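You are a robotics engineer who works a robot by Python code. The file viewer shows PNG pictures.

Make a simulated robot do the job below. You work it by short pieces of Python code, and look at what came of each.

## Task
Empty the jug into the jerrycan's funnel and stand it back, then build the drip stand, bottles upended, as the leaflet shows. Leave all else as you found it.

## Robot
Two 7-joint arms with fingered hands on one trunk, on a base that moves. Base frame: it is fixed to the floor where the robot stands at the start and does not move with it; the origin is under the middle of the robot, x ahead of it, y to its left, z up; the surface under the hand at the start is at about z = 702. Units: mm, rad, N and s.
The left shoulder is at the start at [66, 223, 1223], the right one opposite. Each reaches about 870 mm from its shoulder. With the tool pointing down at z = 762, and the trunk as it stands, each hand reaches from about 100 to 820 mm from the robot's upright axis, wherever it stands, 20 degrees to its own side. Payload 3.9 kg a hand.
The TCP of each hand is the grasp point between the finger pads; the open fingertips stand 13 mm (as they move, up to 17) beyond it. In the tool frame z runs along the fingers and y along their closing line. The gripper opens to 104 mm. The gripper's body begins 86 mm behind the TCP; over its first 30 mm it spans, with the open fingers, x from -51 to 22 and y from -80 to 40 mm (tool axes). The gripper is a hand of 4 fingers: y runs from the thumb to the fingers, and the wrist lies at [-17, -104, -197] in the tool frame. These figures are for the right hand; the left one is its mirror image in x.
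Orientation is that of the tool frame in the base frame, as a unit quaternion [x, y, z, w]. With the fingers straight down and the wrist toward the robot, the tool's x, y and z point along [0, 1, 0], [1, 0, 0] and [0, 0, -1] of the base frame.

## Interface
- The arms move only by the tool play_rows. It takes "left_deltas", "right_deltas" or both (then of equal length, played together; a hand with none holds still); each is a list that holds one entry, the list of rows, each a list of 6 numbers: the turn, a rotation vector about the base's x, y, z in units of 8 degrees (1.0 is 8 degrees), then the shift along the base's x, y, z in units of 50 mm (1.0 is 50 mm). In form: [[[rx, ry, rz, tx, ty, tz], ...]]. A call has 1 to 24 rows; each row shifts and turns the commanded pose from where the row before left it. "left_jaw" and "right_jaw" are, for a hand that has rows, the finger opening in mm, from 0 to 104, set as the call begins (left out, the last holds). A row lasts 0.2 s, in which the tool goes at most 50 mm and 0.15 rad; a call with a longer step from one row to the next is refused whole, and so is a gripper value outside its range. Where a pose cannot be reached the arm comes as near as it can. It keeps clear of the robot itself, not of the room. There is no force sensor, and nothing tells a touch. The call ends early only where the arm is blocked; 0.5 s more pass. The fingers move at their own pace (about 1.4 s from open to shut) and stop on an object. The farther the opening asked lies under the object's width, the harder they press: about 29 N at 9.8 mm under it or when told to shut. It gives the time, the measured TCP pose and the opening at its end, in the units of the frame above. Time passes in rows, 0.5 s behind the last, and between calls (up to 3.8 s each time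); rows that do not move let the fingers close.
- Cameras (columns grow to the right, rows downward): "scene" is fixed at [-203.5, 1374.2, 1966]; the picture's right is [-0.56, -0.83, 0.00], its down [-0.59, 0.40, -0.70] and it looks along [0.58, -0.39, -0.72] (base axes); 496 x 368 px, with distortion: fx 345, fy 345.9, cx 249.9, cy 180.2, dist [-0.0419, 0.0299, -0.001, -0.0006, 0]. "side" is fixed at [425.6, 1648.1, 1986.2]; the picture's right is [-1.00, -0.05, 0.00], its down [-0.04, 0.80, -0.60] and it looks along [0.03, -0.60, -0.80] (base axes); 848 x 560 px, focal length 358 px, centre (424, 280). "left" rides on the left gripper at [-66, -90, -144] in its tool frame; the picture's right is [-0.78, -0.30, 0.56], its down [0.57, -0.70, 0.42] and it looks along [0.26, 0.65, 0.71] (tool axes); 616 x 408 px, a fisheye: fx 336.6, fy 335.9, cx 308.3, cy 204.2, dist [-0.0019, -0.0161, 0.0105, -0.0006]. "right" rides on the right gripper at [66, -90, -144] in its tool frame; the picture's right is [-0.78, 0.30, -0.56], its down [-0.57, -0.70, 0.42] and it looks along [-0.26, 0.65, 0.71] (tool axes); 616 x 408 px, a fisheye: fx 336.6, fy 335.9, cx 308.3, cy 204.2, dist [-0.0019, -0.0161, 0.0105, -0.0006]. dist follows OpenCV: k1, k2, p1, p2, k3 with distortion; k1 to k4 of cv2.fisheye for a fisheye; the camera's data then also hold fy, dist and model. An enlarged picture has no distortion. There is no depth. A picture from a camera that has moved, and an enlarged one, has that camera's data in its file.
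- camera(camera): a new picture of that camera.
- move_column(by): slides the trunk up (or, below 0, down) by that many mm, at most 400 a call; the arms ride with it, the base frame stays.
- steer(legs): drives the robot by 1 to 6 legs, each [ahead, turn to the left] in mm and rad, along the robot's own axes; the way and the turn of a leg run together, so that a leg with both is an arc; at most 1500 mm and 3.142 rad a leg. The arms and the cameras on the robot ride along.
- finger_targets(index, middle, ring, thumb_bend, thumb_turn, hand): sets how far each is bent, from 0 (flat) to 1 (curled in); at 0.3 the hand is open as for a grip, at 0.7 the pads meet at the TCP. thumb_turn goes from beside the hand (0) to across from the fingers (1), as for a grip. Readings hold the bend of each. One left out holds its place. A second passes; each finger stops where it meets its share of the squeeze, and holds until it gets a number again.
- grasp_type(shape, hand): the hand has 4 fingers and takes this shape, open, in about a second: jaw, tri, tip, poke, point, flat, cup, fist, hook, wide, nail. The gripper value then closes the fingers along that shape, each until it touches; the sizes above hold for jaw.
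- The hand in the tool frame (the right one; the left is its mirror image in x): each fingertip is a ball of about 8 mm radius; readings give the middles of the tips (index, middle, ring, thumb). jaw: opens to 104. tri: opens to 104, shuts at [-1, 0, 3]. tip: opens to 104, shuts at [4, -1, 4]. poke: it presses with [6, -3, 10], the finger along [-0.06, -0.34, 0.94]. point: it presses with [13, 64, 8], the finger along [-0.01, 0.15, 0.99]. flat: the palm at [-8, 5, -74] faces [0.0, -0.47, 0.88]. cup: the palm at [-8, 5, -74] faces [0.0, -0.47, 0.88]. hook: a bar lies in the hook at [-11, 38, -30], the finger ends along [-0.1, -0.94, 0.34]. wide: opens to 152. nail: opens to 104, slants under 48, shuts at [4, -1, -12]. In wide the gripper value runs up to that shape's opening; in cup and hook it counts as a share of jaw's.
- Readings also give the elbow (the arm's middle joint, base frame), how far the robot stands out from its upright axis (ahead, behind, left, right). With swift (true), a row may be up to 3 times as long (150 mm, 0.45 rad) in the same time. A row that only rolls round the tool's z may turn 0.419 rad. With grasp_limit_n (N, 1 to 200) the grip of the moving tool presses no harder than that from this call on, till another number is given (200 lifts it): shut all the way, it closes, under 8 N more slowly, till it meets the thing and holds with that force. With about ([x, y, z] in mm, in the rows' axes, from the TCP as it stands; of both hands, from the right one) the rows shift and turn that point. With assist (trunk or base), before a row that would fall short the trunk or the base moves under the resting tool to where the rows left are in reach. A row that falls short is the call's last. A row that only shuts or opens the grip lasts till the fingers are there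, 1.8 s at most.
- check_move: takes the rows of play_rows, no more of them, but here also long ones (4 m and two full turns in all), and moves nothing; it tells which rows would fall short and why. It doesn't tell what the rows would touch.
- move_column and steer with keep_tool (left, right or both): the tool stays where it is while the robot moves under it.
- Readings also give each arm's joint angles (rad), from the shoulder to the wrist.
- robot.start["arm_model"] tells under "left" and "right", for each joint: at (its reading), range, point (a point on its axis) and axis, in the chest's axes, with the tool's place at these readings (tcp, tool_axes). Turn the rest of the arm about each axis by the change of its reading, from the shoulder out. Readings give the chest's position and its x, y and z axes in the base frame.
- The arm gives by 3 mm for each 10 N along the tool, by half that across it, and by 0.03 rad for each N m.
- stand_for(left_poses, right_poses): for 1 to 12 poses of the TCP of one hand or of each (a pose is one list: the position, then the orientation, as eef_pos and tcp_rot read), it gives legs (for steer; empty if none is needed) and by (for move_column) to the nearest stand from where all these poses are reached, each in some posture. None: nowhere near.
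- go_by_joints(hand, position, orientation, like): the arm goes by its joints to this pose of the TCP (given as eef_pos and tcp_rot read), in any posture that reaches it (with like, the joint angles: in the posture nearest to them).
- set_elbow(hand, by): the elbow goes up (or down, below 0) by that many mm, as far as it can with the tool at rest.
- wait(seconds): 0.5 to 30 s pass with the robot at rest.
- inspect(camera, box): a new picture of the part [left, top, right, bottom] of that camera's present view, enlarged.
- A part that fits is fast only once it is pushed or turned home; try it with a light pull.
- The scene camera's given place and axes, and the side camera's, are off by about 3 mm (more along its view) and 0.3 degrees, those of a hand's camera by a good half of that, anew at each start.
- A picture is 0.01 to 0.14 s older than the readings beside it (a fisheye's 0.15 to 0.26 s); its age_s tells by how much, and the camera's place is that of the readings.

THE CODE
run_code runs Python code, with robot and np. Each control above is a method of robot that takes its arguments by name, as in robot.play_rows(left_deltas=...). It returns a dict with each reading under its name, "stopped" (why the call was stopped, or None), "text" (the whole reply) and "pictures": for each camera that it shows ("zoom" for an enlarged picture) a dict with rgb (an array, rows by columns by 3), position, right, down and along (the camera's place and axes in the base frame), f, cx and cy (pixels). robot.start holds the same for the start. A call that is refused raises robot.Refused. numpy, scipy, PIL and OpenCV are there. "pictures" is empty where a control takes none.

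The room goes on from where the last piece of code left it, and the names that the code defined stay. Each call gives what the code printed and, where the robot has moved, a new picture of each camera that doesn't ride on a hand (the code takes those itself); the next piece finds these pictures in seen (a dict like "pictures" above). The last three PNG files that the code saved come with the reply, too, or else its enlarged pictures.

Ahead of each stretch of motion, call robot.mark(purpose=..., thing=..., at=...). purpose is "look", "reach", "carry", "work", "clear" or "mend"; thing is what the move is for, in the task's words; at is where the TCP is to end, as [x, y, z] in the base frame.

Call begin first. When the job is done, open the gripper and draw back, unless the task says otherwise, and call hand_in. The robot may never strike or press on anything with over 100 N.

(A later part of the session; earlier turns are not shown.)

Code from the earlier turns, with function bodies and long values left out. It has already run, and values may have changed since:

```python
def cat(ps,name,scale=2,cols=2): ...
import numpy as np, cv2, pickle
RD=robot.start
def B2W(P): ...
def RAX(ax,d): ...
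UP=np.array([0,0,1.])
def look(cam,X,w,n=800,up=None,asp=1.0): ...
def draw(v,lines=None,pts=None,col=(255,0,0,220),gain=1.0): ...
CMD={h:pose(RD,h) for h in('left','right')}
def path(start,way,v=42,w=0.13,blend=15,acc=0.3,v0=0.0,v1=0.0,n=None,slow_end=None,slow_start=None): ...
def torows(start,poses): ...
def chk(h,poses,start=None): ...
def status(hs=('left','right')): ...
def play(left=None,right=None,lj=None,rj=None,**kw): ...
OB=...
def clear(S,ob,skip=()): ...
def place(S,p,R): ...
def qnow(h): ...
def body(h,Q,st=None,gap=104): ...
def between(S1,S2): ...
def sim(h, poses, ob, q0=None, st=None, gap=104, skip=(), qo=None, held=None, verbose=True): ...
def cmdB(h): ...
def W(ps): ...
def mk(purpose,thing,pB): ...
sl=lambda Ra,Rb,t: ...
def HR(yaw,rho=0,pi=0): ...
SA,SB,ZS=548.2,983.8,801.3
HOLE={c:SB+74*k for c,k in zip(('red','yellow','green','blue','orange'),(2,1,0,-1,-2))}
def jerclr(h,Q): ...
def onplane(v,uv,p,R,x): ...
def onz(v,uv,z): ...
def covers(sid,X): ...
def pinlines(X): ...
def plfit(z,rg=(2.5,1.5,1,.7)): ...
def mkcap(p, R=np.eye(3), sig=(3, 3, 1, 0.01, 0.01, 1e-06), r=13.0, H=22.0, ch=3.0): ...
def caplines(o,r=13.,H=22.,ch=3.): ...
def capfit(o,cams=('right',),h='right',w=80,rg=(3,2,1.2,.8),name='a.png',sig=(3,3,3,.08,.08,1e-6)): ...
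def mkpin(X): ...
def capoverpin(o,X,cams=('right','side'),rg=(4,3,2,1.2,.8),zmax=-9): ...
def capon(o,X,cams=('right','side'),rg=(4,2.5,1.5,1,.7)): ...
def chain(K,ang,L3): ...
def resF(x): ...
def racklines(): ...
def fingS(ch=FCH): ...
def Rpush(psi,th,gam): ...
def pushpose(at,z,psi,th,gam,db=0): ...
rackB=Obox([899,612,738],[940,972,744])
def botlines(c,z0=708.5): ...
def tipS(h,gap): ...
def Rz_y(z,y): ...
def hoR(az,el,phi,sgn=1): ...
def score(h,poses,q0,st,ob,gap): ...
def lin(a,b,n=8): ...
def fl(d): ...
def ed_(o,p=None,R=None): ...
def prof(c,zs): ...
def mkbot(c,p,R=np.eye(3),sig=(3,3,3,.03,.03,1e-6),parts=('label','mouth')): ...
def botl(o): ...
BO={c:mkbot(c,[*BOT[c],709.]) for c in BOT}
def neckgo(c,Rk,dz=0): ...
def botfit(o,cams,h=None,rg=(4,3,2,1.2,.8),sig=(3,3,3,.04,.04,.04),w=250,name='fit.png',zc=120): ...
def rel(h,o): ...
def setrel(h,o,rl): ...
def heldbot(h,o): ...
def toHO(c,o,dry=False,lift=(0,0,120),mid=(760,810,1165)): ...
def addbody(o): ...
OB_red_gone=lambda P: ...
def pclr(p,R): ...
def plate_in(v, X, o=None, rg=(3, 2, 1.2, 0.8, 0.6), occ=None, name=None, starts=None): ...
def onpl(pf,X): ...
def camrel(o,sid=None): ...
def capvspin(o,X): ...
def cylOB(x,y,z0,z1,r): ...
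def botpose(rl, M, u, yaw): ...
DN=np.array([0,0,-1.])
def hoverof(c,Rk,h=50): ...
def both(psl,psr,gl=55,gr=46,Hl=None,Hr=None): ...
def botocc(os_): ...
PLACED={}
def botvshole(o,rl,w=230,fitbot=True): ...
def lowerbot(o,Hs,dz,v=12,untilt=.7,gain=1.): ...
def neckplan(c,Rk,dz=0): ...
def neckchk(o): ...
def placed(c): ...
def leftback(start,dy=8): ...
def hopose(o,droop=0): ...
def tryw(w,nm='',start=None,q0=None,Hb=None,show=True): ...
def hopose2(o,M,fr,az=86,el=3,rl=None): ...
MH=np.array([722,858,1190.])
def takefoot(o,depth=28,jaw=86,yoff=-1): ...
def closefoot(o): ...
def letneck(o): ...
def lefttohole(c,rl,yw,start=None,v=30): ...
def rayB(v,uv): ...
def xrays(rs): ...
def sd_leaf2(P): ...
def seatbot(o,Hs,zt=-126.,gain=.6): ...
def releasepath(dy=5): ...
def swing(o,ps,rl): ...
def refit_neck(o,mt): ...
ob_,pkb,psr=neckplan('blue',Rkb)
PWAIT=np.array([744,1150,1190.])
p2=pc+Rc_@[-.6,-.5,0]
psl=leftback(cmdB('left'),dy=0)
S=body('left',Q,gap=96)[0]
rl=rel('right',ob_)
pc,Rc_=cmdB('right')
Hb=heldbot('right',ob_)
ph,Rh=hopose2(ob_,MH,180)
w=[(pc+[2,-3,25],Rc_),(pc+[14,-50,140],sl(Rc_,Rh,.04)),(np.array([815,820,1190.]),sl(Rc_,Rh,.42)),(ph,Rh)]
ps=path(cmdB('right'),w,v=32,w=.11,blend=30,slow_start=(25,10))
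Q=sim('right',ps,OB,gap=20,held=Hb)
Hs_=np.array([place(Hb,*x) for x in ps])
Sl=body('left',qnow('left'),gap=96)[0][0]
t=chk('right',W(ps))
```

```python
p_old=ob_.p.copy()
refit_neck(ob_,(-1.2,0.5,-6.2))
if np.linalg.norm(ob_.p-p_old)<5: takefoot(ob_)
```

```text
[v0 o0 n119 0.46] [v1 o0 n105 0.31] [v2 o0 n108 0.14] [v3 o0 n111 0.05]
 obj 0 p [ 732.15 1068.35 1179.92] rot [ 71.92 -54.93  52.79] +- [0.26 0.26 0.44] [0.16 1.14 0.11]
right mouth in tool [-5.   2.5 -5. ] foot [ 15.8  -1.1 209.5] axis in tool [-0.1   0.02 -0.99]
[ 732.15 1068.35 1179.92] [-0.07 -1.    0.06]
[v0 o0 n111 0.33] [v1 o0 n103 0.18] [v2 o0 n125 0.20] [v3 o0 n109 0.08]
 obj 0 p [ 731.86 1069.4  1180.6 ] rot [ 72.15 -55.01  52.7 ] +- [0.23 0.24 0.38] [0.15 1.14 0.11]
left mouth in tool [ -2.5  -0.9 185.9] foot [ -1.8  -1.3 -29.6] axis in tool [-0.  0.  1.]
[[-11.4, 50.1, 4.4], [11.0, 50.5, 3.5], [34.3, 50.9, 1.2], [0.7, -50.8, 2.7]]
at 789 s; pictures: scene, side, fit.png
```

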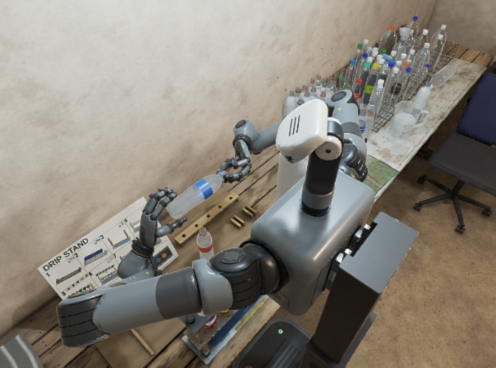

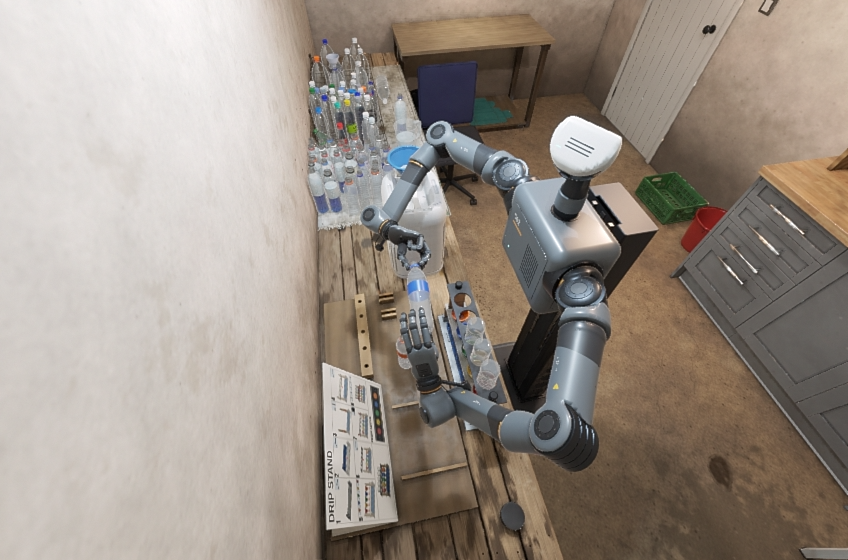

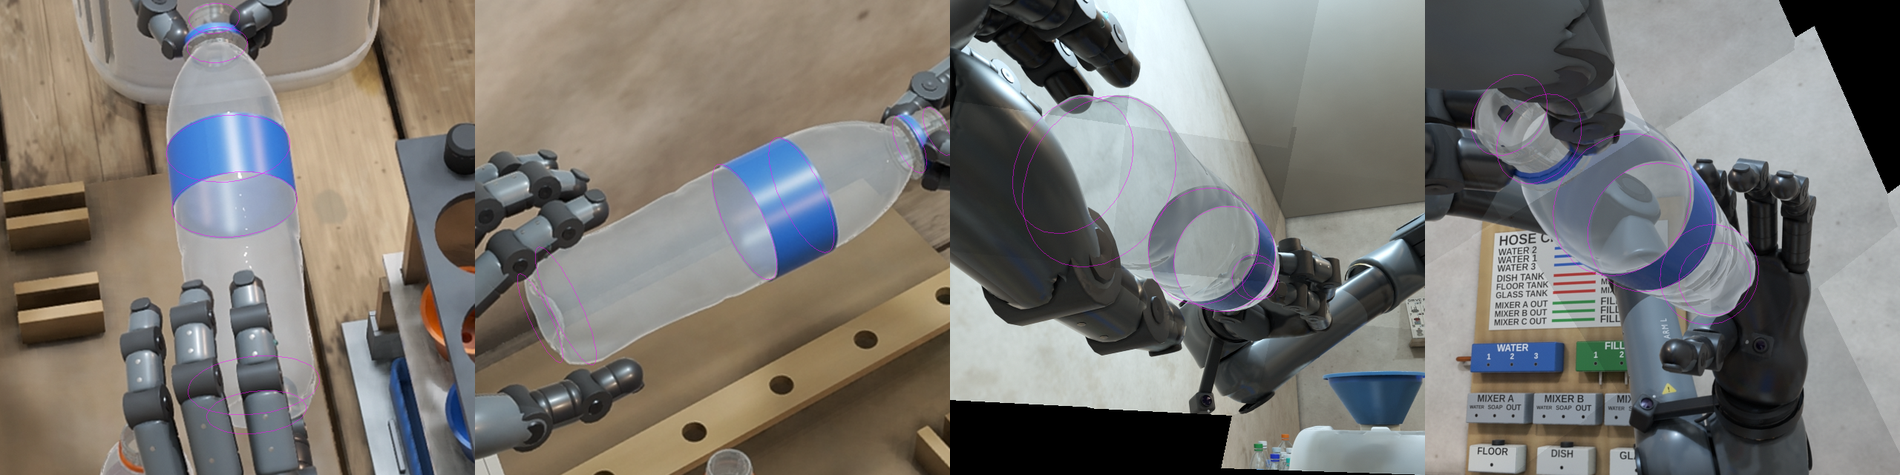

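```python
closefoot(ob_)
T_=np.array(RD['left_fingertips']);okg=48<RD['left_finger_gap']<57 and abs(T_[0,1]-T_[1,1])<5
print(okg)
if okg: rlL=letneck(ob_)
```

```text
[[-11.7, 41.6, 4.5], [10.9, 41.6, 7.1], [34.3, 50.9, 1.2], [-3.9, -25.6, 6.4]] [0.43, 0.43, 0.37, 0.65, 0.98] 52.7
[v0 o0 n104 0.44] [v1 o0 n86 0.16] [v2 o0 n131 0.22] [v3 o0 n106 0.13]
 obj 0 p [ 737.48 1069.12 1191.09] rot [ 73.88 -56.83  49.68] +- [0.25 0.26 0.37] [0.21 2.03 0.11]
left mouth in tool [ -3.2  -0.1 186.2] foot [  0.7  10.4 -29. ] axis in tool [-0.02 -0.05  1.  ]
[[7.7, 13.9, 3.7], [-11.3, 15.1, 3.7], [-30.9, -5.3, -63.8], [0.4, -18.2, 1.9]]
True
[[-11.7, 41.6, 4.5], [11.3, 40.5, 8.3], [34.3, 50.9, 1.2], [-4.0, -25.8, 6.3]] [[9.5, 33.2, 4.0], [-10.8, 33.6, 3.4], [-30.5, -6.9, -53.5], [0.2, -33.9, 3.4]]
[v0 o0 n118 0.26] [v1 o0 n92 0.20] [v2 o0 n133 0.18] [v3 o0 n116 0.25]
 obj 0 p [ 738.56 1068.42 1191.55] rot [ 74.05 -55.1   47.55] +- [0.21 0.25 0.36] [0.21 1.63 0.07]
left mouth in tool [ -4.5   1.5 186.7] foot [  1.6  11.  -28.5] axis in tool [-0.03 -0.04  1.  ]
at 794 s; pictures: scene, side, fit.png
```

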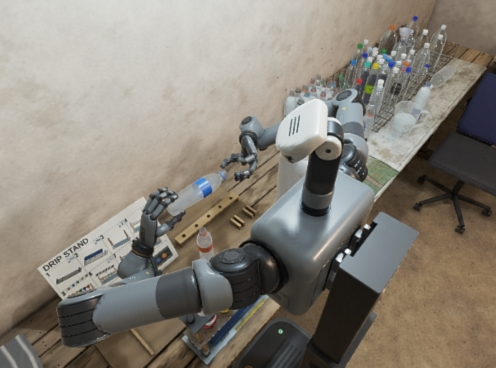

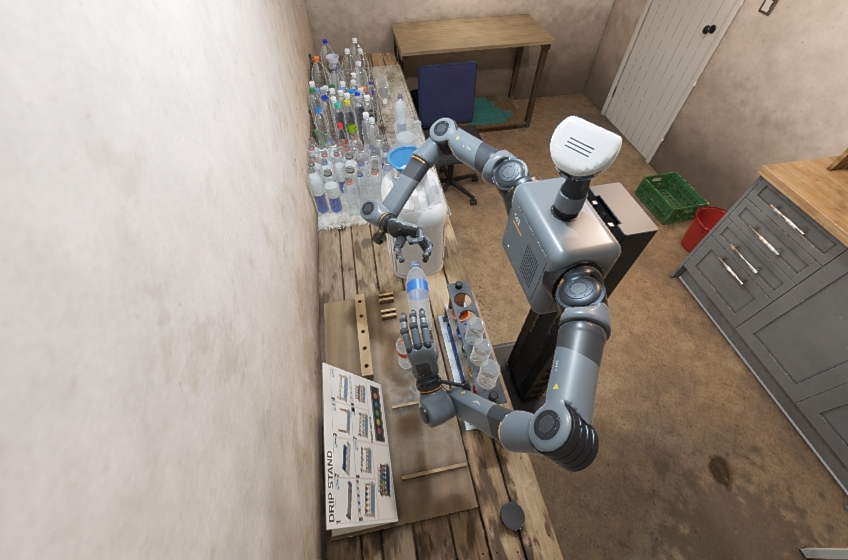

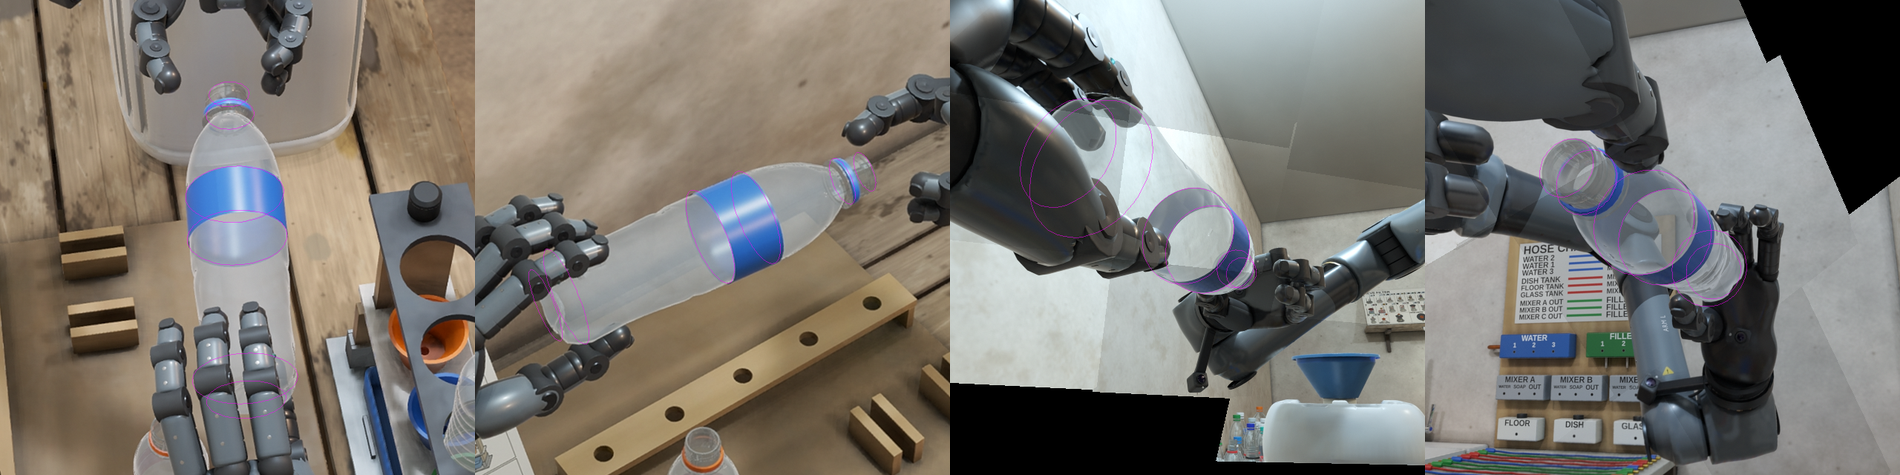

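```python
oo=mkbot('orange',BO['orange'].p.copy());botfit(oo,('side','scene'),sig=(4,4,1,1e-6,1e-6,1e-6),zc=150,w=200,name='a.png');print(oo.p,BO['orange'].p)
Hl=heldbot('left',ob_)
for yw in (160,175,190,205):
    psl=lefttohole('blue',rlL,yw);print(yw);Q=sim('left',psl+[botpose(rlL,[SA,HOLE['blue'],z],DN,yw) for z in (900,850,805)],OB,gap=55)
    Hs=np.array([place(Hl,*x) for x in psl]);cc,nn=clear(Hs,OB,('plate',));print('   held',cc.min().round(),nn[cc.argmin()])
pc,Rc_=cmdB('right')
for lean,yaw in ((0,105),(0,120),(0,135)):
    Rko=RAX([0,1,0],-lean)@HR(yaw);ph=hoverof('orange',Rko)
    psr=path(cmdB('right'),[(np.array([810,780,1150.]),sl(Rc_,Rko,.45)),(ph+[70,-50,50],sl(Rc_,Rko,.95)),(ph+[5,-3,8],Rko),(ph,Rko)],v=30,w=.1,blend=30)
    print(lean,yaw,ph)
    psl=[cmdB('left')]*3+lefttohole('blue',rlL,187)
    both(psl+[botpose(rlL,[SA,HOLE['blue'],z],DN,187) for z in (900,850,805)],psr,Hl=Hl)
```

```text
[v0 o0 n43 0.15] [v1 o0 n131 0.15]
 obj 0 p [773.26 935.3  708.12] rot [0. 0. 0.] +- [0.26 0.34 0.56] [0. 0. 0.]
[773.26 935.3  708.12] [772.57 935.28 708.12]
160
left n=32 err 0.0 margin 0.25(q6@12) arm 144 p_red@0 hand 18 p_green@31 other -36 self 51 qend [ 1.84  0.4  -2.06  1.8  -0.67  1.14  0.77]
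   held 15.0 p_green
175
left n=31 err 0.0 margin 0.38(q6@11) arm 144 p_red@0 hand 26 p_green@30 other -6 self 56 qend [ 1.84  0.49 -2.11  1.87 -0.58  1.    0.87]
   held 15.0 p_green
190
left n=29 err 0.0 margin 0.40(q3@28) arm 144 p_red@0 hand 33 p_green@28 other 25 self 58 qend [ 1.84  0.59 -2.16  1.96 -0.51  0.84  0.98]
   held 14.0 p_green
205
left n=28 err 0.0 margin 0.32(q4@24) arm 142 p_green@27 hand 23 p_green@27 other 21 self 57 qend [ 1.83  0.69 -2.21  2.05 -0.46  0.67  1.08]
   held 14.0 p_green
0 105 [771.63 936.06 967.12]
left n=33 err 0.0 margin 0.41(q3@32) arm 140 p_red@0 hand 32 p_green@32 other 48 self 58 held -34 plate@32 qend [ 1.84  0.57 -2.15  1.94 -0.53  0.88  0.96]
right n=33 err 0.0 margin 0.46(q3@27) arm 98 jer@0 hand 36 b_orange@31 other 23 self 216 qend [ 1.61  0.81 -2.1   1.63 -0.38  0.55  1.51]
n 33 arms apart [ 18  16  13  13  19  33  49  65  82  95 101 102 100  99  98  98 102 109 111 110 104  85  73  70  80  90  96 102 105 107  86  71  48] jer 98.0
0 120 [771.46 935.79 967.12]
left n=33 err 0.0 margin 0.41(q3@32) arm 140 p_red@0 hand 32 p_green@32 other 68 self 58 held -34 plate@32 qend [ 1.84  0.57 -2.15  1.94 -0.53  0.88  0.96]
right n=33 err 0.0 margin 0.51(q6@0) arm 99 jer@0 hand 36 b_orange@28 other 23 self 216 qend [ 1.57  0.75 -2.04  1.5  -0.43  0.78  1.35]
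n 33 arms apart [ 18  16  14  14  21  36  55  71  87  98 101 101  98  97  97  99 103 110 110 101  93  79  70  68  81  90  96 101 105 107  90  78  70] jer 99.0
0 135 [771.36 935.49 967.12]
left n=33 err 0.0 margin 0.41(q3@32) arm 140 p_red@0 hand 32 p_green@32 other 61 self 58 held -34 plate@32 qend [ 1.84  0.57 -2.15  1.94 -0.53  0.88  0.96]
right n=33 err 0.0 margin 0.51(q6@0) arm 99 jer@0 hand 36 b_orange@32 other 23 self 217 qend [ 1.55  0.67 -2.    1.37 -0.49  0.99  1.19]
n 33 arms apart [ 18  16  14  16  23  39  58  77  93 100 102  99  97  97  98 100 105 110 102  91  80  72  61  62  74  84  91  96 101 103  86  78  78] jer 99.0
at 794 s; pictures: a.png
```

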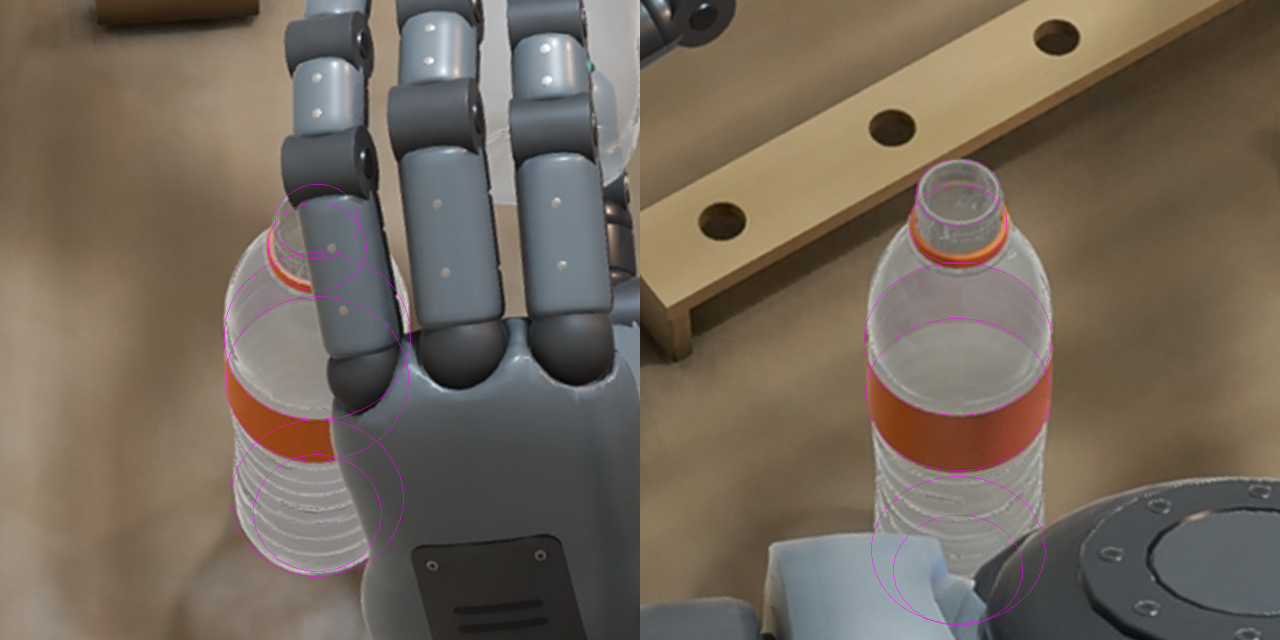

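```python
BO['orange'].p=(oo.p+BO['orange'].p)/2
Rko=HR(128);pho=hoverof('orange',Rko)
psr=path(cmdB('right'),[(pc+[15,-22,0],sl(Rc_,Rko,.04)),(np.array([815,780,1150.]),sl(Rc_,Rko,.45)),(pho+[75,-50,50],sl(Rc_,Rko,.95)),(pho+[5,-3,8],Rko),(pho,Rko)],v=26,w=.085,blend=24)
YW=188;psl=[cmdB('left')]*3+lefttohole('blue',rlL,YW)
psl,psr=both(psl,psr,Hl=Hl)
def chk2(psl,psr):
    k=int(np.ceil(len(psl)/24));idx=list(range(k-1,len(psl),k))
    if idx[-1]!=len(psl)-1: idx=idx[:23]+[len(psl)-1]
    return robot.check_move(left_deltas=[torows(CMD['left'],W([psl[i] for i in idx]))],right_deltas=[torows(CMD['right'],W([psr[i] for i in idx]))])['text']
print(chk2(psl,psr)[:300])
e=botpose(rlL,[SA,HOLE['blue'],805],DN,YW);pb=leftback(e,dy=5)
Ql=sim('left',psl+[botpose(rlL,[SA,HOLE['blue'],z],DN,YW) for z in (900,850,805)]+pb,OB,gap=96,verbose=False)[len(psl):]
Qr=sim('right',psr+[(pho-[0,0,z],Rko) for z in (25,50)],OB,gap=46,verbose=False)
Sr=body('right',Qr[-1],gap=46)[0][0];Sl=body('left',Ql,gap=96)[0]
print([int(np.min(between(s[None],Sr))) for s in Sl])
```

```text
left n=29 err 0.0 margin 0.43(q4@28) arm 140 p_red@0 hand 96 p_red@0 other 65 self 58 held 9 plate@28 qend [ 2.08  0.81 -2.01  2.08 -0.4   1.09  1.06]
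right n=29 err 0.0 margin 0.49(q6@2) arm 99 jer@0 hand 36 b_orange@26 other 72 self 217 qend [ 1.56  0.71 -2.02  1.43 -0.46  0.89  1.27]
n 29 arms apart [ 19  21  25  28  32  43  60  76  92 106 115 119 116 113 110 107 105 106 109 111 114 106  88  89  93  96 100 105 107] jer 99.0
every row is in reach
left fingertips at the last pose, as now bent (base frame): [[279.0, 1014.0, 1127.0], [288.0, 994.0, 1126.0], [288.0, 969.0, 1133.0], [343.0, 1033.0, 1124.0]]
right fingertips at the last pose, as now bent (base frame): [[490.0, 1106.0, 963.0], [503.0, 1123.0, 963.0], [547.0, 1
[103, 86, 78, 80, 83, 85, 88, 96, 111, 109, 105, 107, 116, 125, 132, 139, 146, 154, 162, 170, 178, 186, 194, 200, 204, 206]
at 794 s; pictures: scene, side
```

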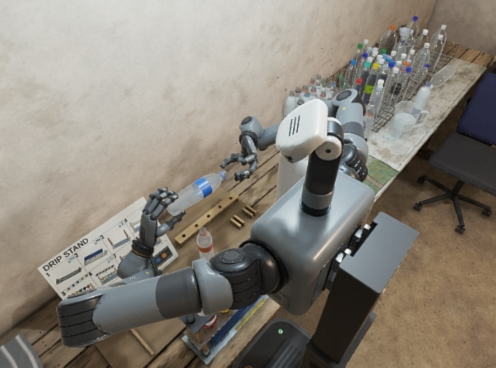

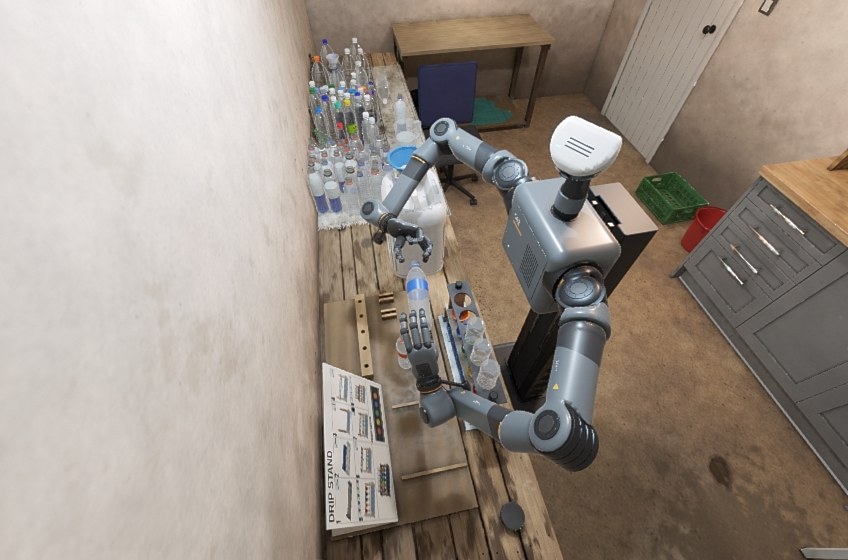

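```python
mk('carry','blue bottle',e[0])
r=play(left=W(psl),right=W(psr),rj=46);status();print(RD['left_fingertips'])
Hs=botvshole(ob_,rlL)
```

```text
left B [ 557.82  910.79 1128.5 ] err [ 0.13 -1.16 -3.01] [-0.1   0.03  0.07] gap 51.7 q [ 2.09  0.79 -2.03  2.09 -0.38  1.08  1.04] elb [ 629.27 1215.86 1489.9 ]
right B [771.19 935.17 967.5 ] err [-0.56 -0.48  0.38] [-0.2  -0.16  0.26] gap 45.6 q [ 1.57  0.7  -2.03  1.43 -0.45  0.89  1.26] elb [ 678.96  623.2  1343.2 ]
t 801.7 chest [ 308.31  921.76 1311.  ] base [76.5, 966.9, 0.261]
[[-11.7, 41.6, 4.5], [11.3, 40.5, 8.3], [34.3, 50.9, 1.2], [-4.0, -25.8, 6.3]]
[v0 o0 n132 0.19]
 obj 0 p [ 546.6   907.18 1157.97] rot [-25.08 178.14   0.02] +- [0.79 0.62 0.63] [0.21 0.32 1.15]
left mouth in tool [ -3.7   2.9 186.3] foot [  2.9  12.9 -28.8] axis in tool [-0.03 -0.05  1.  ]
[v0 o0 n263 0.05]
 obj 0 p [547.16 984.18 931.23] rot [ 0.1  -0.02  0.01] +- [0.08 0.11 0.37] [0.08 0.13 0.02]
hole seen [547.67 911.   931.27] | axis off hole at mouth [-0.7 -3.7 11.2] at shoulder [-0.8 -3.8 76.7] at 90 [ -0.9  -3.8 136.7] tilt [0. 0.]
at 802 s; pictures: scene, side, a.png, fit.png
```

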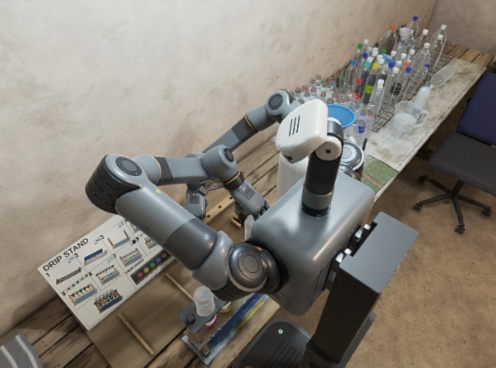

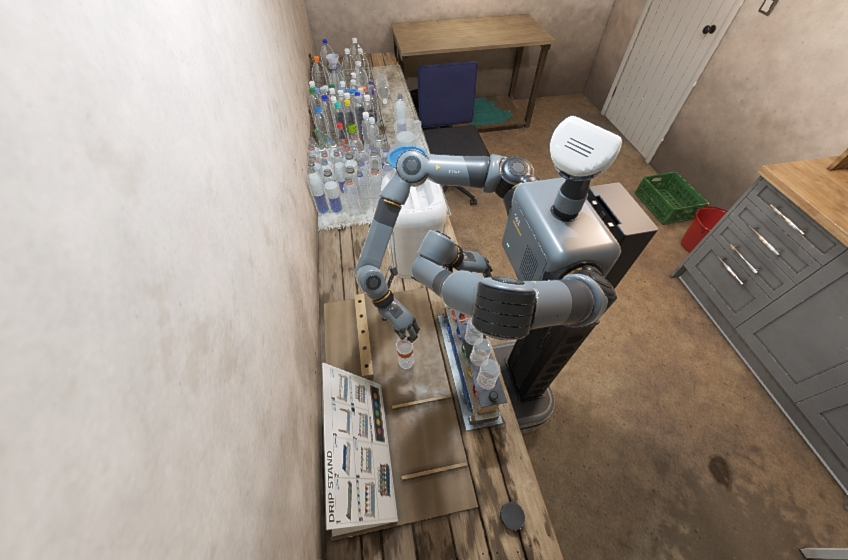

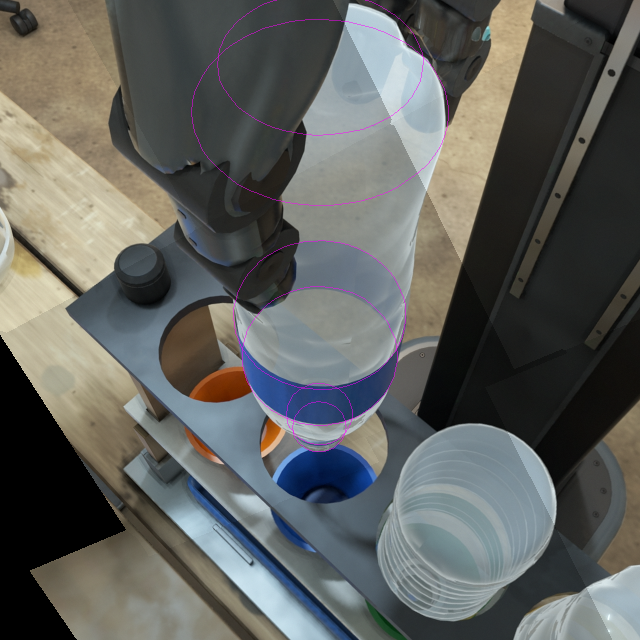

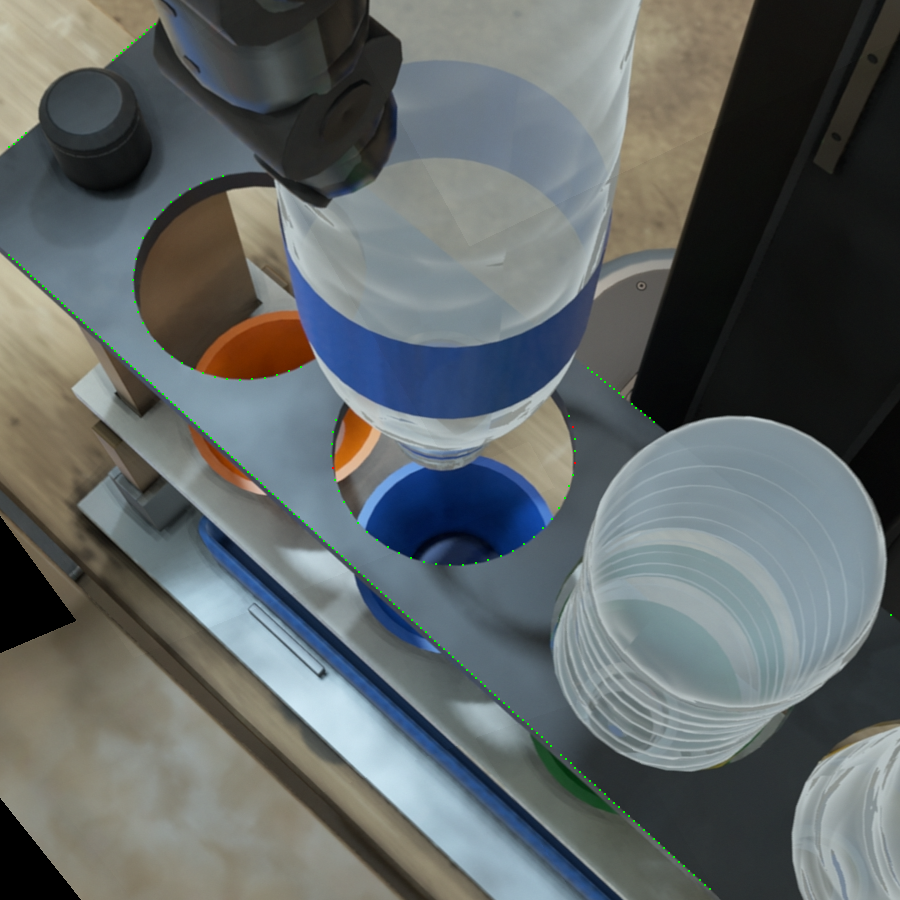

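```python
r=lowerbot(ob_,Hs,60,gain=.45,untilt=.4)
status(('left',));Hs=botvshole(ob_,rlL)
```

```text
left B [ 558.18  913.48 1070.8 ] err [ 0.04 -0.17 -0.7 ] [-0.09 -0.01  0.07] gap 51.7 q [ 2.01  0.7  -2.1   2.05 -0.43  0.97  0.99] elb [ 645.06 1200.19 1462.4 ]
t 803.8 chest [ 306.73  921.64 1310.  ] base [76.5, 967.0, 0.261]
[v0 o0 n122 0.12]
 obj 0 p [ 546.71  909.31 1100.54] rot [-24.87 176.91  -0.66] +- [0.67 0.61 0.63] [0.2  0.23 1.15]
left mouth in tool [ -1.5  -1.5 185.9] foot [  3.4  13.3 -29.1] axis in tool [-0.02 -0.07  1.  ]
[v0 o0 n273 0.03]
 obj 0 p [549.2  982.61 930.78] rot [ 0.05 -0.11 -0.01] +- [0.06 0.06 0.24] [0.07 0.13 0.02]
hole seen [549.68 909.43 930.89] | axis off hole at mouth [  2.3  -1.  -45.8] at shoulder [ 0.7 -0.7 19.7] at 90 [-0.8 -0.5 79.7] tilt [ 0.02 -0.  ]
at 804 s; pictures: scene, side, a.png, fit.png
```

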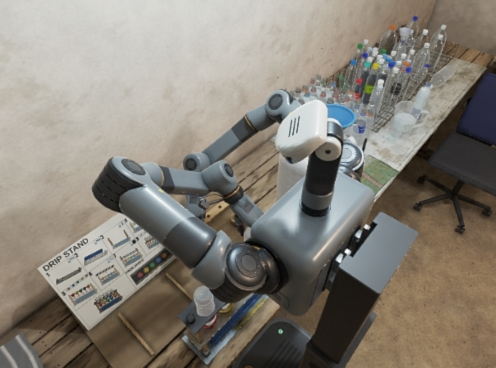

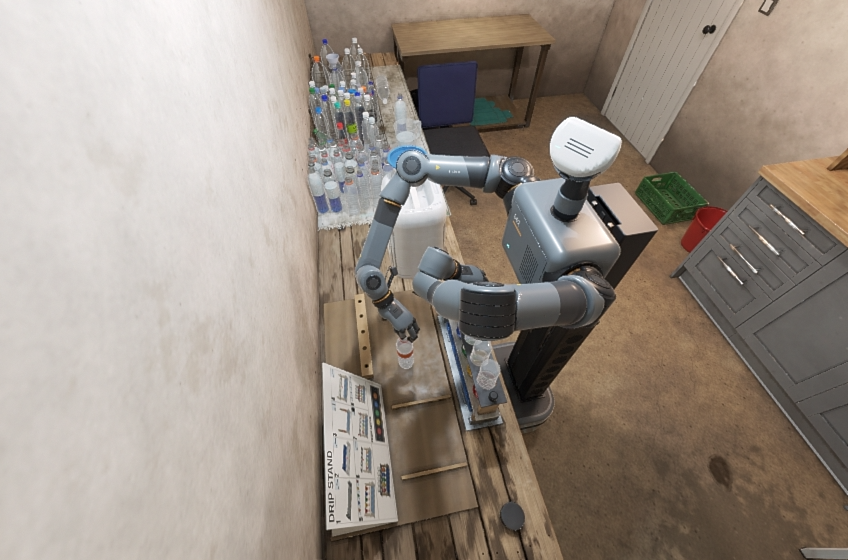

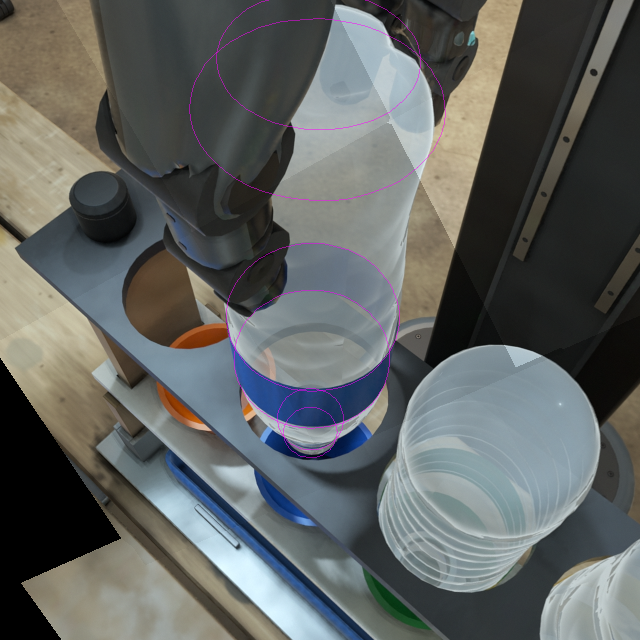

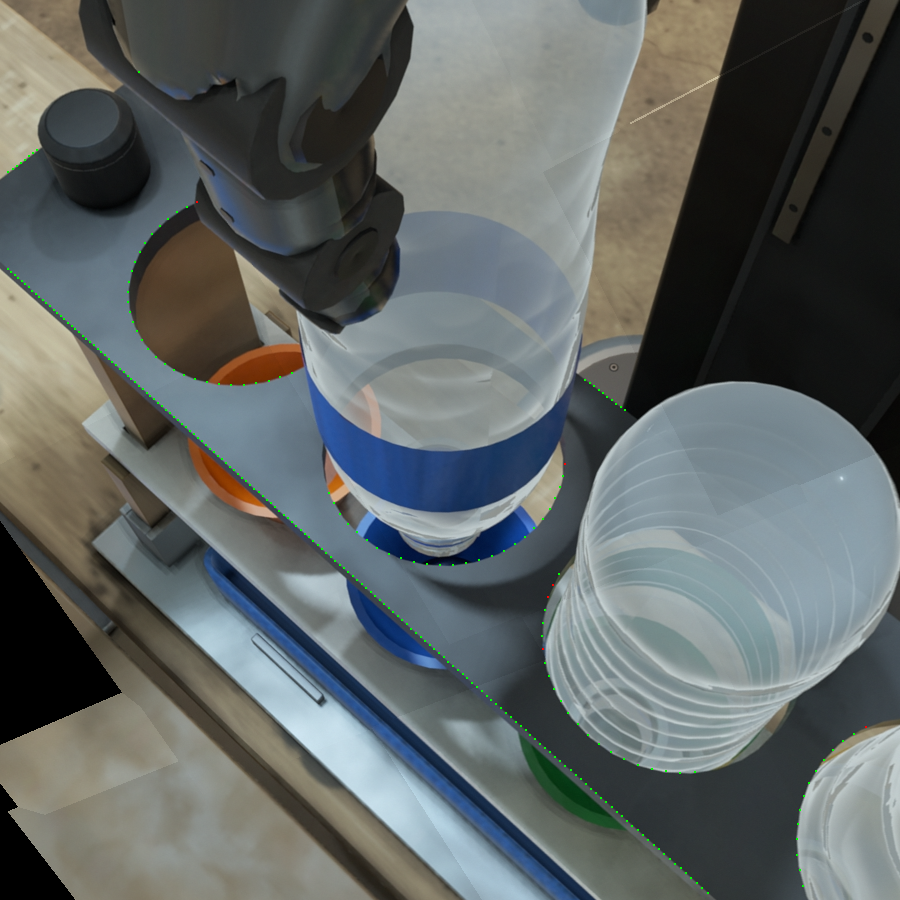

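```python
r=seatbot(ob_,Hs,gain=.6)
status();print(RD['left_fingertips']);Hs=botvshole(ob_,rlL,fitbot=False)
vs2=look('left',B2W([SA,910,900]),260,700,up=UP)
cat([draw(vs2,botl(ob_),col=(255,0,255,120))],'b.png',1,1)
placed('blue')
oo,pko,psr=neckplan('orange',Rko);print(pko)
Q=sim('right',psr,OB,gap=46,skip=('b_orange',))
pl_=releasepath();Q=sim('left',pl_,OB,gap=96,skip=('p_blue',))
```

```text
down 80.213878856218
left B [559.2  914.67 992.3 ] err [0.29 0.77 1.09] [ 0.17 -0.09  0.15] gap 51.7 q [ 1.85  0.57 -2.17  1.94 -0.49  0.87  0.94] elb [ 673.33 1177.51 1412.7 ]
right B [770.92 935.34 967.7 ] err [-0.82 -0.31  0.58] [-0.2  -0.16  0.26] gap 45.6 q [ 1.57  0.7  -2.03  1.43 -0.45  0.89  1.26] elb [ 678.96  623.2  1343.2 ]
t 807.0 chest [ 306.2   921.56 1310.1 ] base [76.5, 967.0, 0.261]
[[-11.7, 41.6, 4.5], [11.3, 40.5, 8.3], [34.3, 50.9, 1.2], [-3.9, -23.4, 5.7]]
[v0 o0 n232 0.02]
 obj 0 p [547.42 983.71 930.62] rot [0.07 0.   0.09] +- [0.09 0.09 0.28] [0.09 0.11 0.03]
hole seen [548.03 910.54 930.7 ] | axis off hole at mouth [   0.     2.8 -124.8] at shoulder [  0.6   2.5 -59.3] at 90 [1.1 2.2 0.7] tilt [-0.01  0.  ]
[v0 o0 n123 0.08]
 obj 0 p [775.13 932.48 709.39] rot [-0. -0.  0.] +- [0.06 0.13 0.4 ] [0. 0. 0.]
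offset [ 2.22 -2.82  1.27]
[773.85 933.52 916.94]
right n=9 err 0.0 margin 0.52(q3@8) arm 168 b_orange@8 hand 134 plate@8 other 75 self 245 qend [ 1.47  0.63 -2.04  1.32 -0.45  0.87  1.2 ]
left n=8 err 0.0 margin 0.39(q3@0) arm 144 p_blue@2 hand 38 p_green@7 other 71 self 102 qend [ 1.86  0.58 -2.17  1.96 -0.49  0.86  0.94]
at 807 s; pictures: scene, side, b.png, fit.png
```

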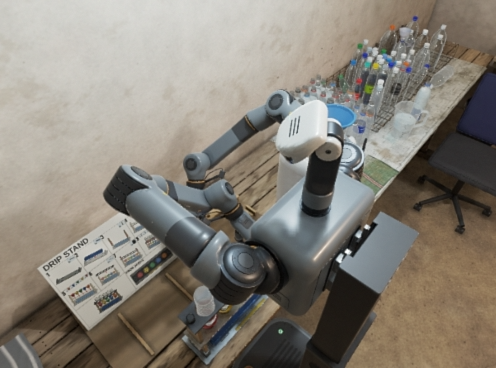

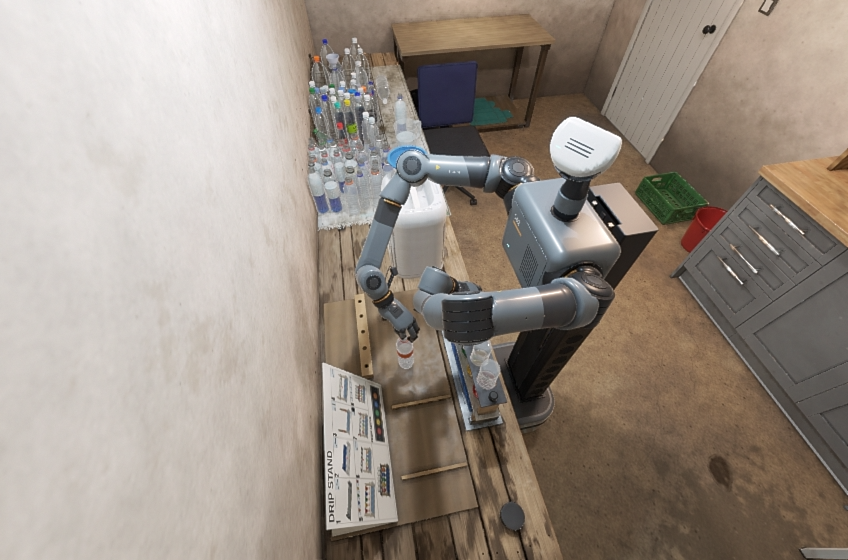

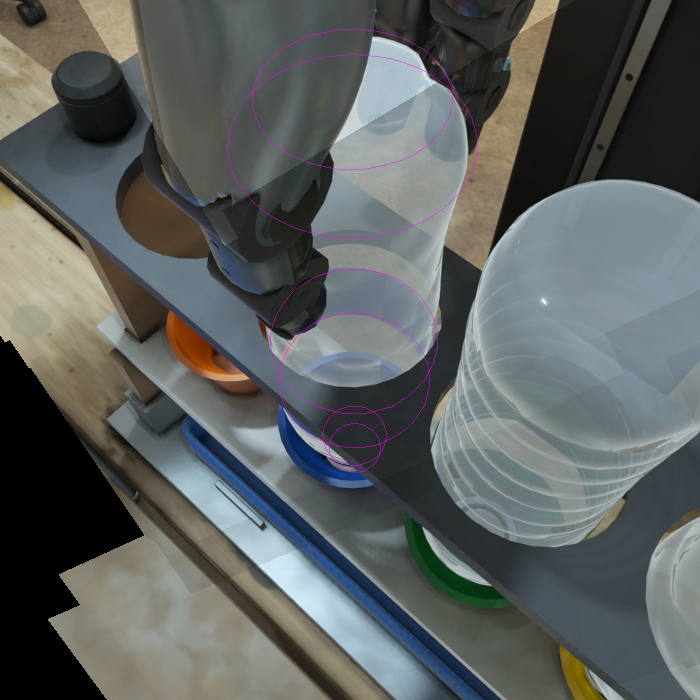

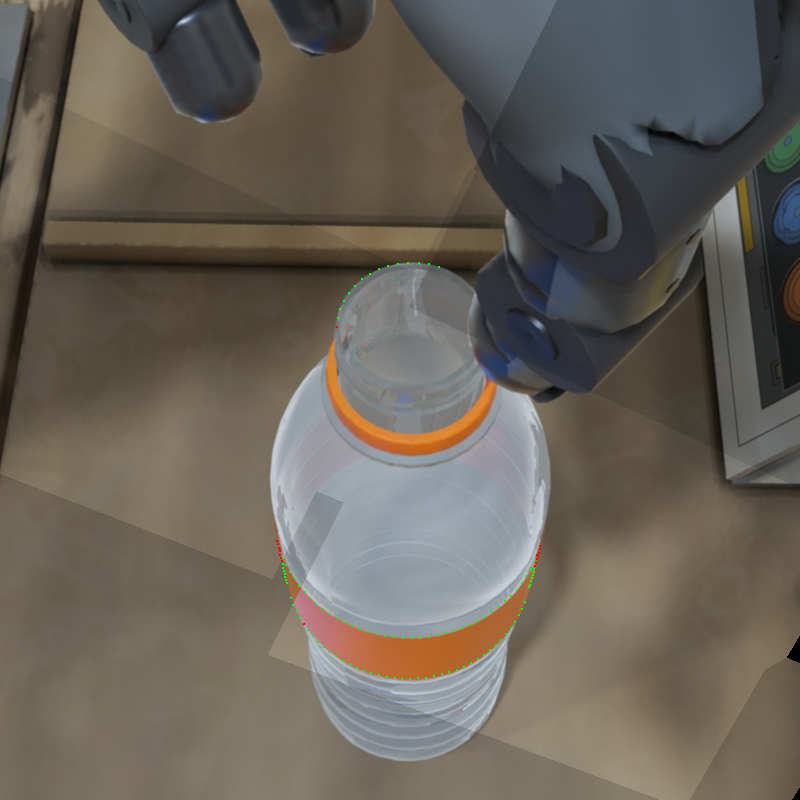

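```python
mk('reach','orange bottle',pko)
r=play(left=W(pl_),right=W(psr),lj=96)
status();print(RD['left_fingertips'])
neckchk(oo)
v=look('left',B2W([SA,HOLE['blue'],940]),260,700,up=UP)
cat([draw(v,botl(PLACED['blue']),col=(255,0,255,120))],'b.png',1,1)
```

```text
left B [554.37 913.08 994.3 ] err [ 0.41 -0.12  0.09] [ 0.32 -0.27  0.05] gap 98.7 q [ 1.86  0.57 -2.17  1.96 -0.49  0.86  0.95] elb [ 671.   1177.26 1413.5 ]
right B [771.65 932.89 915.7 ] err [-2.19 -0.63 -1.24] [-0.2  -0.16  0.26] gap 45.6 q [ 1.47  0.64 -2.04  1.33 -0.46  0.86  1.2 ] elb [ 684.65  633.22 1305.9 ]
t 809.2 chest [ 306.49  921.49 1310.  ] base [76.5, 967.0, 0.261]
[[-12.0, 58.7, 2.8], [11.0, 56.9, 4.3], [34.7, 60.3, 1.0], [-0.1, -56.9, 2.0]]
[v0 o0 n117 0.07]
 obj 0 p [775.34 932.38 709.01] rot [-0. -0.  0.] +- [0.06 0.15 0.37] [0. 0. 0.]
mouth in tool [-2.58 -2.72 -8.8 ] [[9.9, 29.5, 4.0], [-11.5, 31.2, 3.9], [-30.5, -6.9, -53.5], [0.1, -31.9, 2.7]]
at 809 s; pictures: scene, side, a.png, b.png
```

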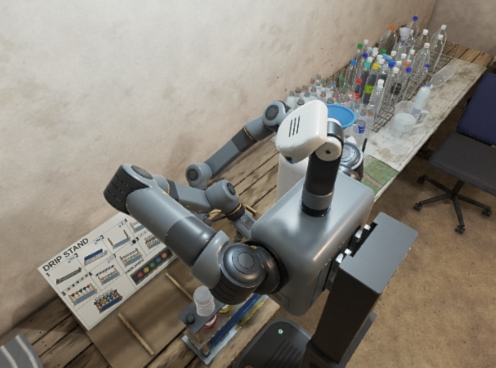

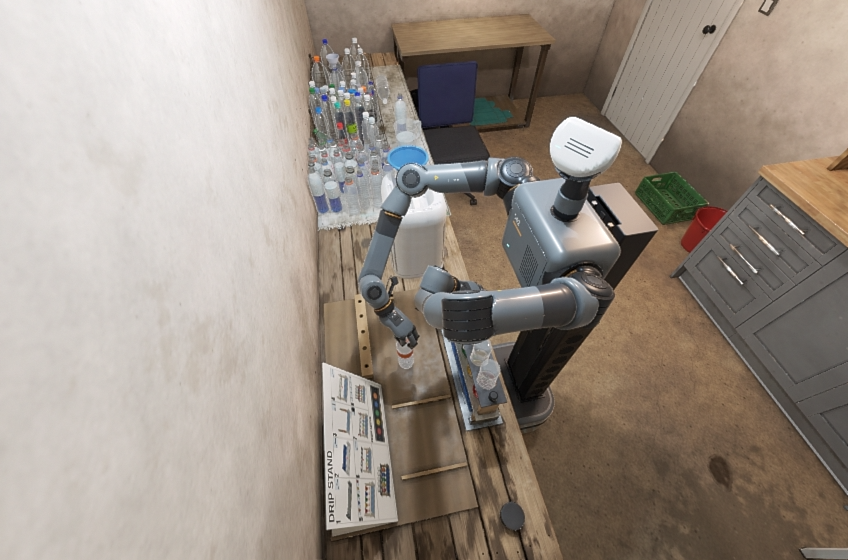

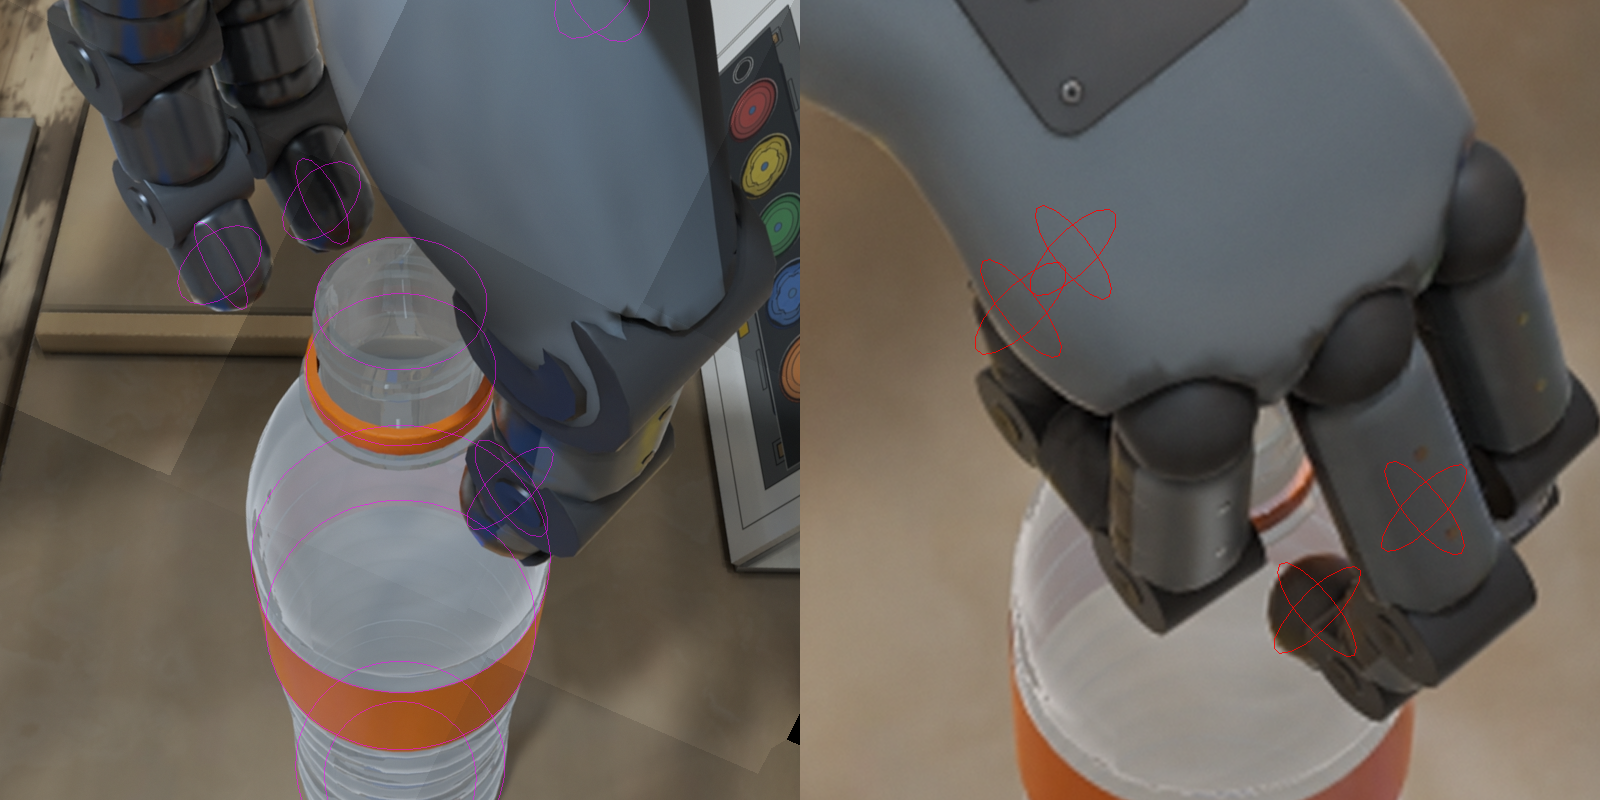

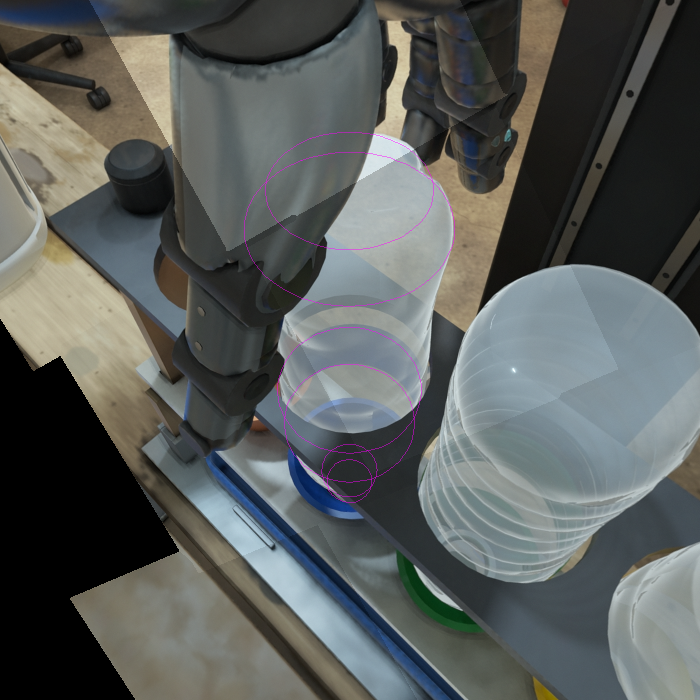

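```python
PWAIT=np.array([742,1150,1186.])
pc,Rc_=cmdB('right');p2=pc+Rc_@[-1,-.7,-.8]
psl=leftback(cmdB('left'),dy=0)
Q=sim('left',psl,OB,gap=96,skip=('p_blue',));S=body('left',Q,gap=96)[0];print((OB['p_blue'](S[...,:3])-S[...,3]).min(1).round())
t=chk('left',W(psl));print(t[:30])
if 'fall short' not in t and between(S,body('right',qnow('right'),gap=46)[0][0]).min()>40:
    mk('clear','blue bottle',PWAIT)
    r=play(left=W(psl),right=W([(p2,Rc_)]),rj=0)
    status();print(RD['right_fingertips'])
    botfit(oo,('right','side','scene'),'right',rg=(6,4,3,2,1.2,.8),sig=(4,4,1,.03,.03,1e-6),zc=150,w=220);print(oo.R[:,2])
    vs=[look(c,B2W([SA,1000,900]),380,700,up=UP) for c in('side',)]
    cat([draw(v,botl(PLACED['blue']),col=(255,0,255,100)) for v in vs],'b.png',1,1)
```

```text
left n=23 err 0.0 margin 0.27(q6@19) arm 149 p_blue@0 hand 40 p_green@0 other 83 self 58 qend [ 1.33  1.46 -2.21  1.81  0.8   1.74  0.77]
[ 12.  12.  12.  18.  36.  54.  69.  85. 105. 130. 154. 173. 190. 207. 225. 237. 246. 255. 264. 272. 279. 284. 285.]
every row is in reach
left fin
left B [ 743.39 1149.7  1184.1 ] err [ 1.39 -0.3  -1.9 ] [0.25 0.13 0.19] gap 96.1 q [ 1.21  1.48 -2.06  1.81  0.76  1.69  0.8 ] elb [ 506.79 1408.47 1341.1 ]
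right B [774.54 932.07 915.6 ] err [-0.53 -1.52 -2.14] [-0.2  -0.16  0.26] gap 15.2 q [ 1.46  0.63 -2.04  1.32 -0.45  0.87  1.19] elb [ 677.96  628.7  1307.1 ]
t 814.2 chest [ 308.35  922.78 1311.8 ] base [76.5, 966.9, 0.261]
[[8.4, 12.9, 4.0], [-11.0, 13.5, 2.0], [-29.6, -5.4, -64.4], [-0.4, -20.0, 2.8]]
[v0 o0 n117 0.14] [v1 o0 n43 0.14] [v2 o0 n108 0.20]
 obj 0 p [781.91 936.57 707.35] rot [ 0.98 -1.48  0.  ] +- [0.42 0.61 0.47] [0.21 0.14 0.  ]
right mouth in tool [-1.9 -0.5 -7.1] foot [ -8.6  -0.1 208.3] axis in tool [ 0.03 -0.   -1.  ]
[-0.03 -0.02  1.  ]
at 814 s; pictures: scene, side, fit.png, b.png
```

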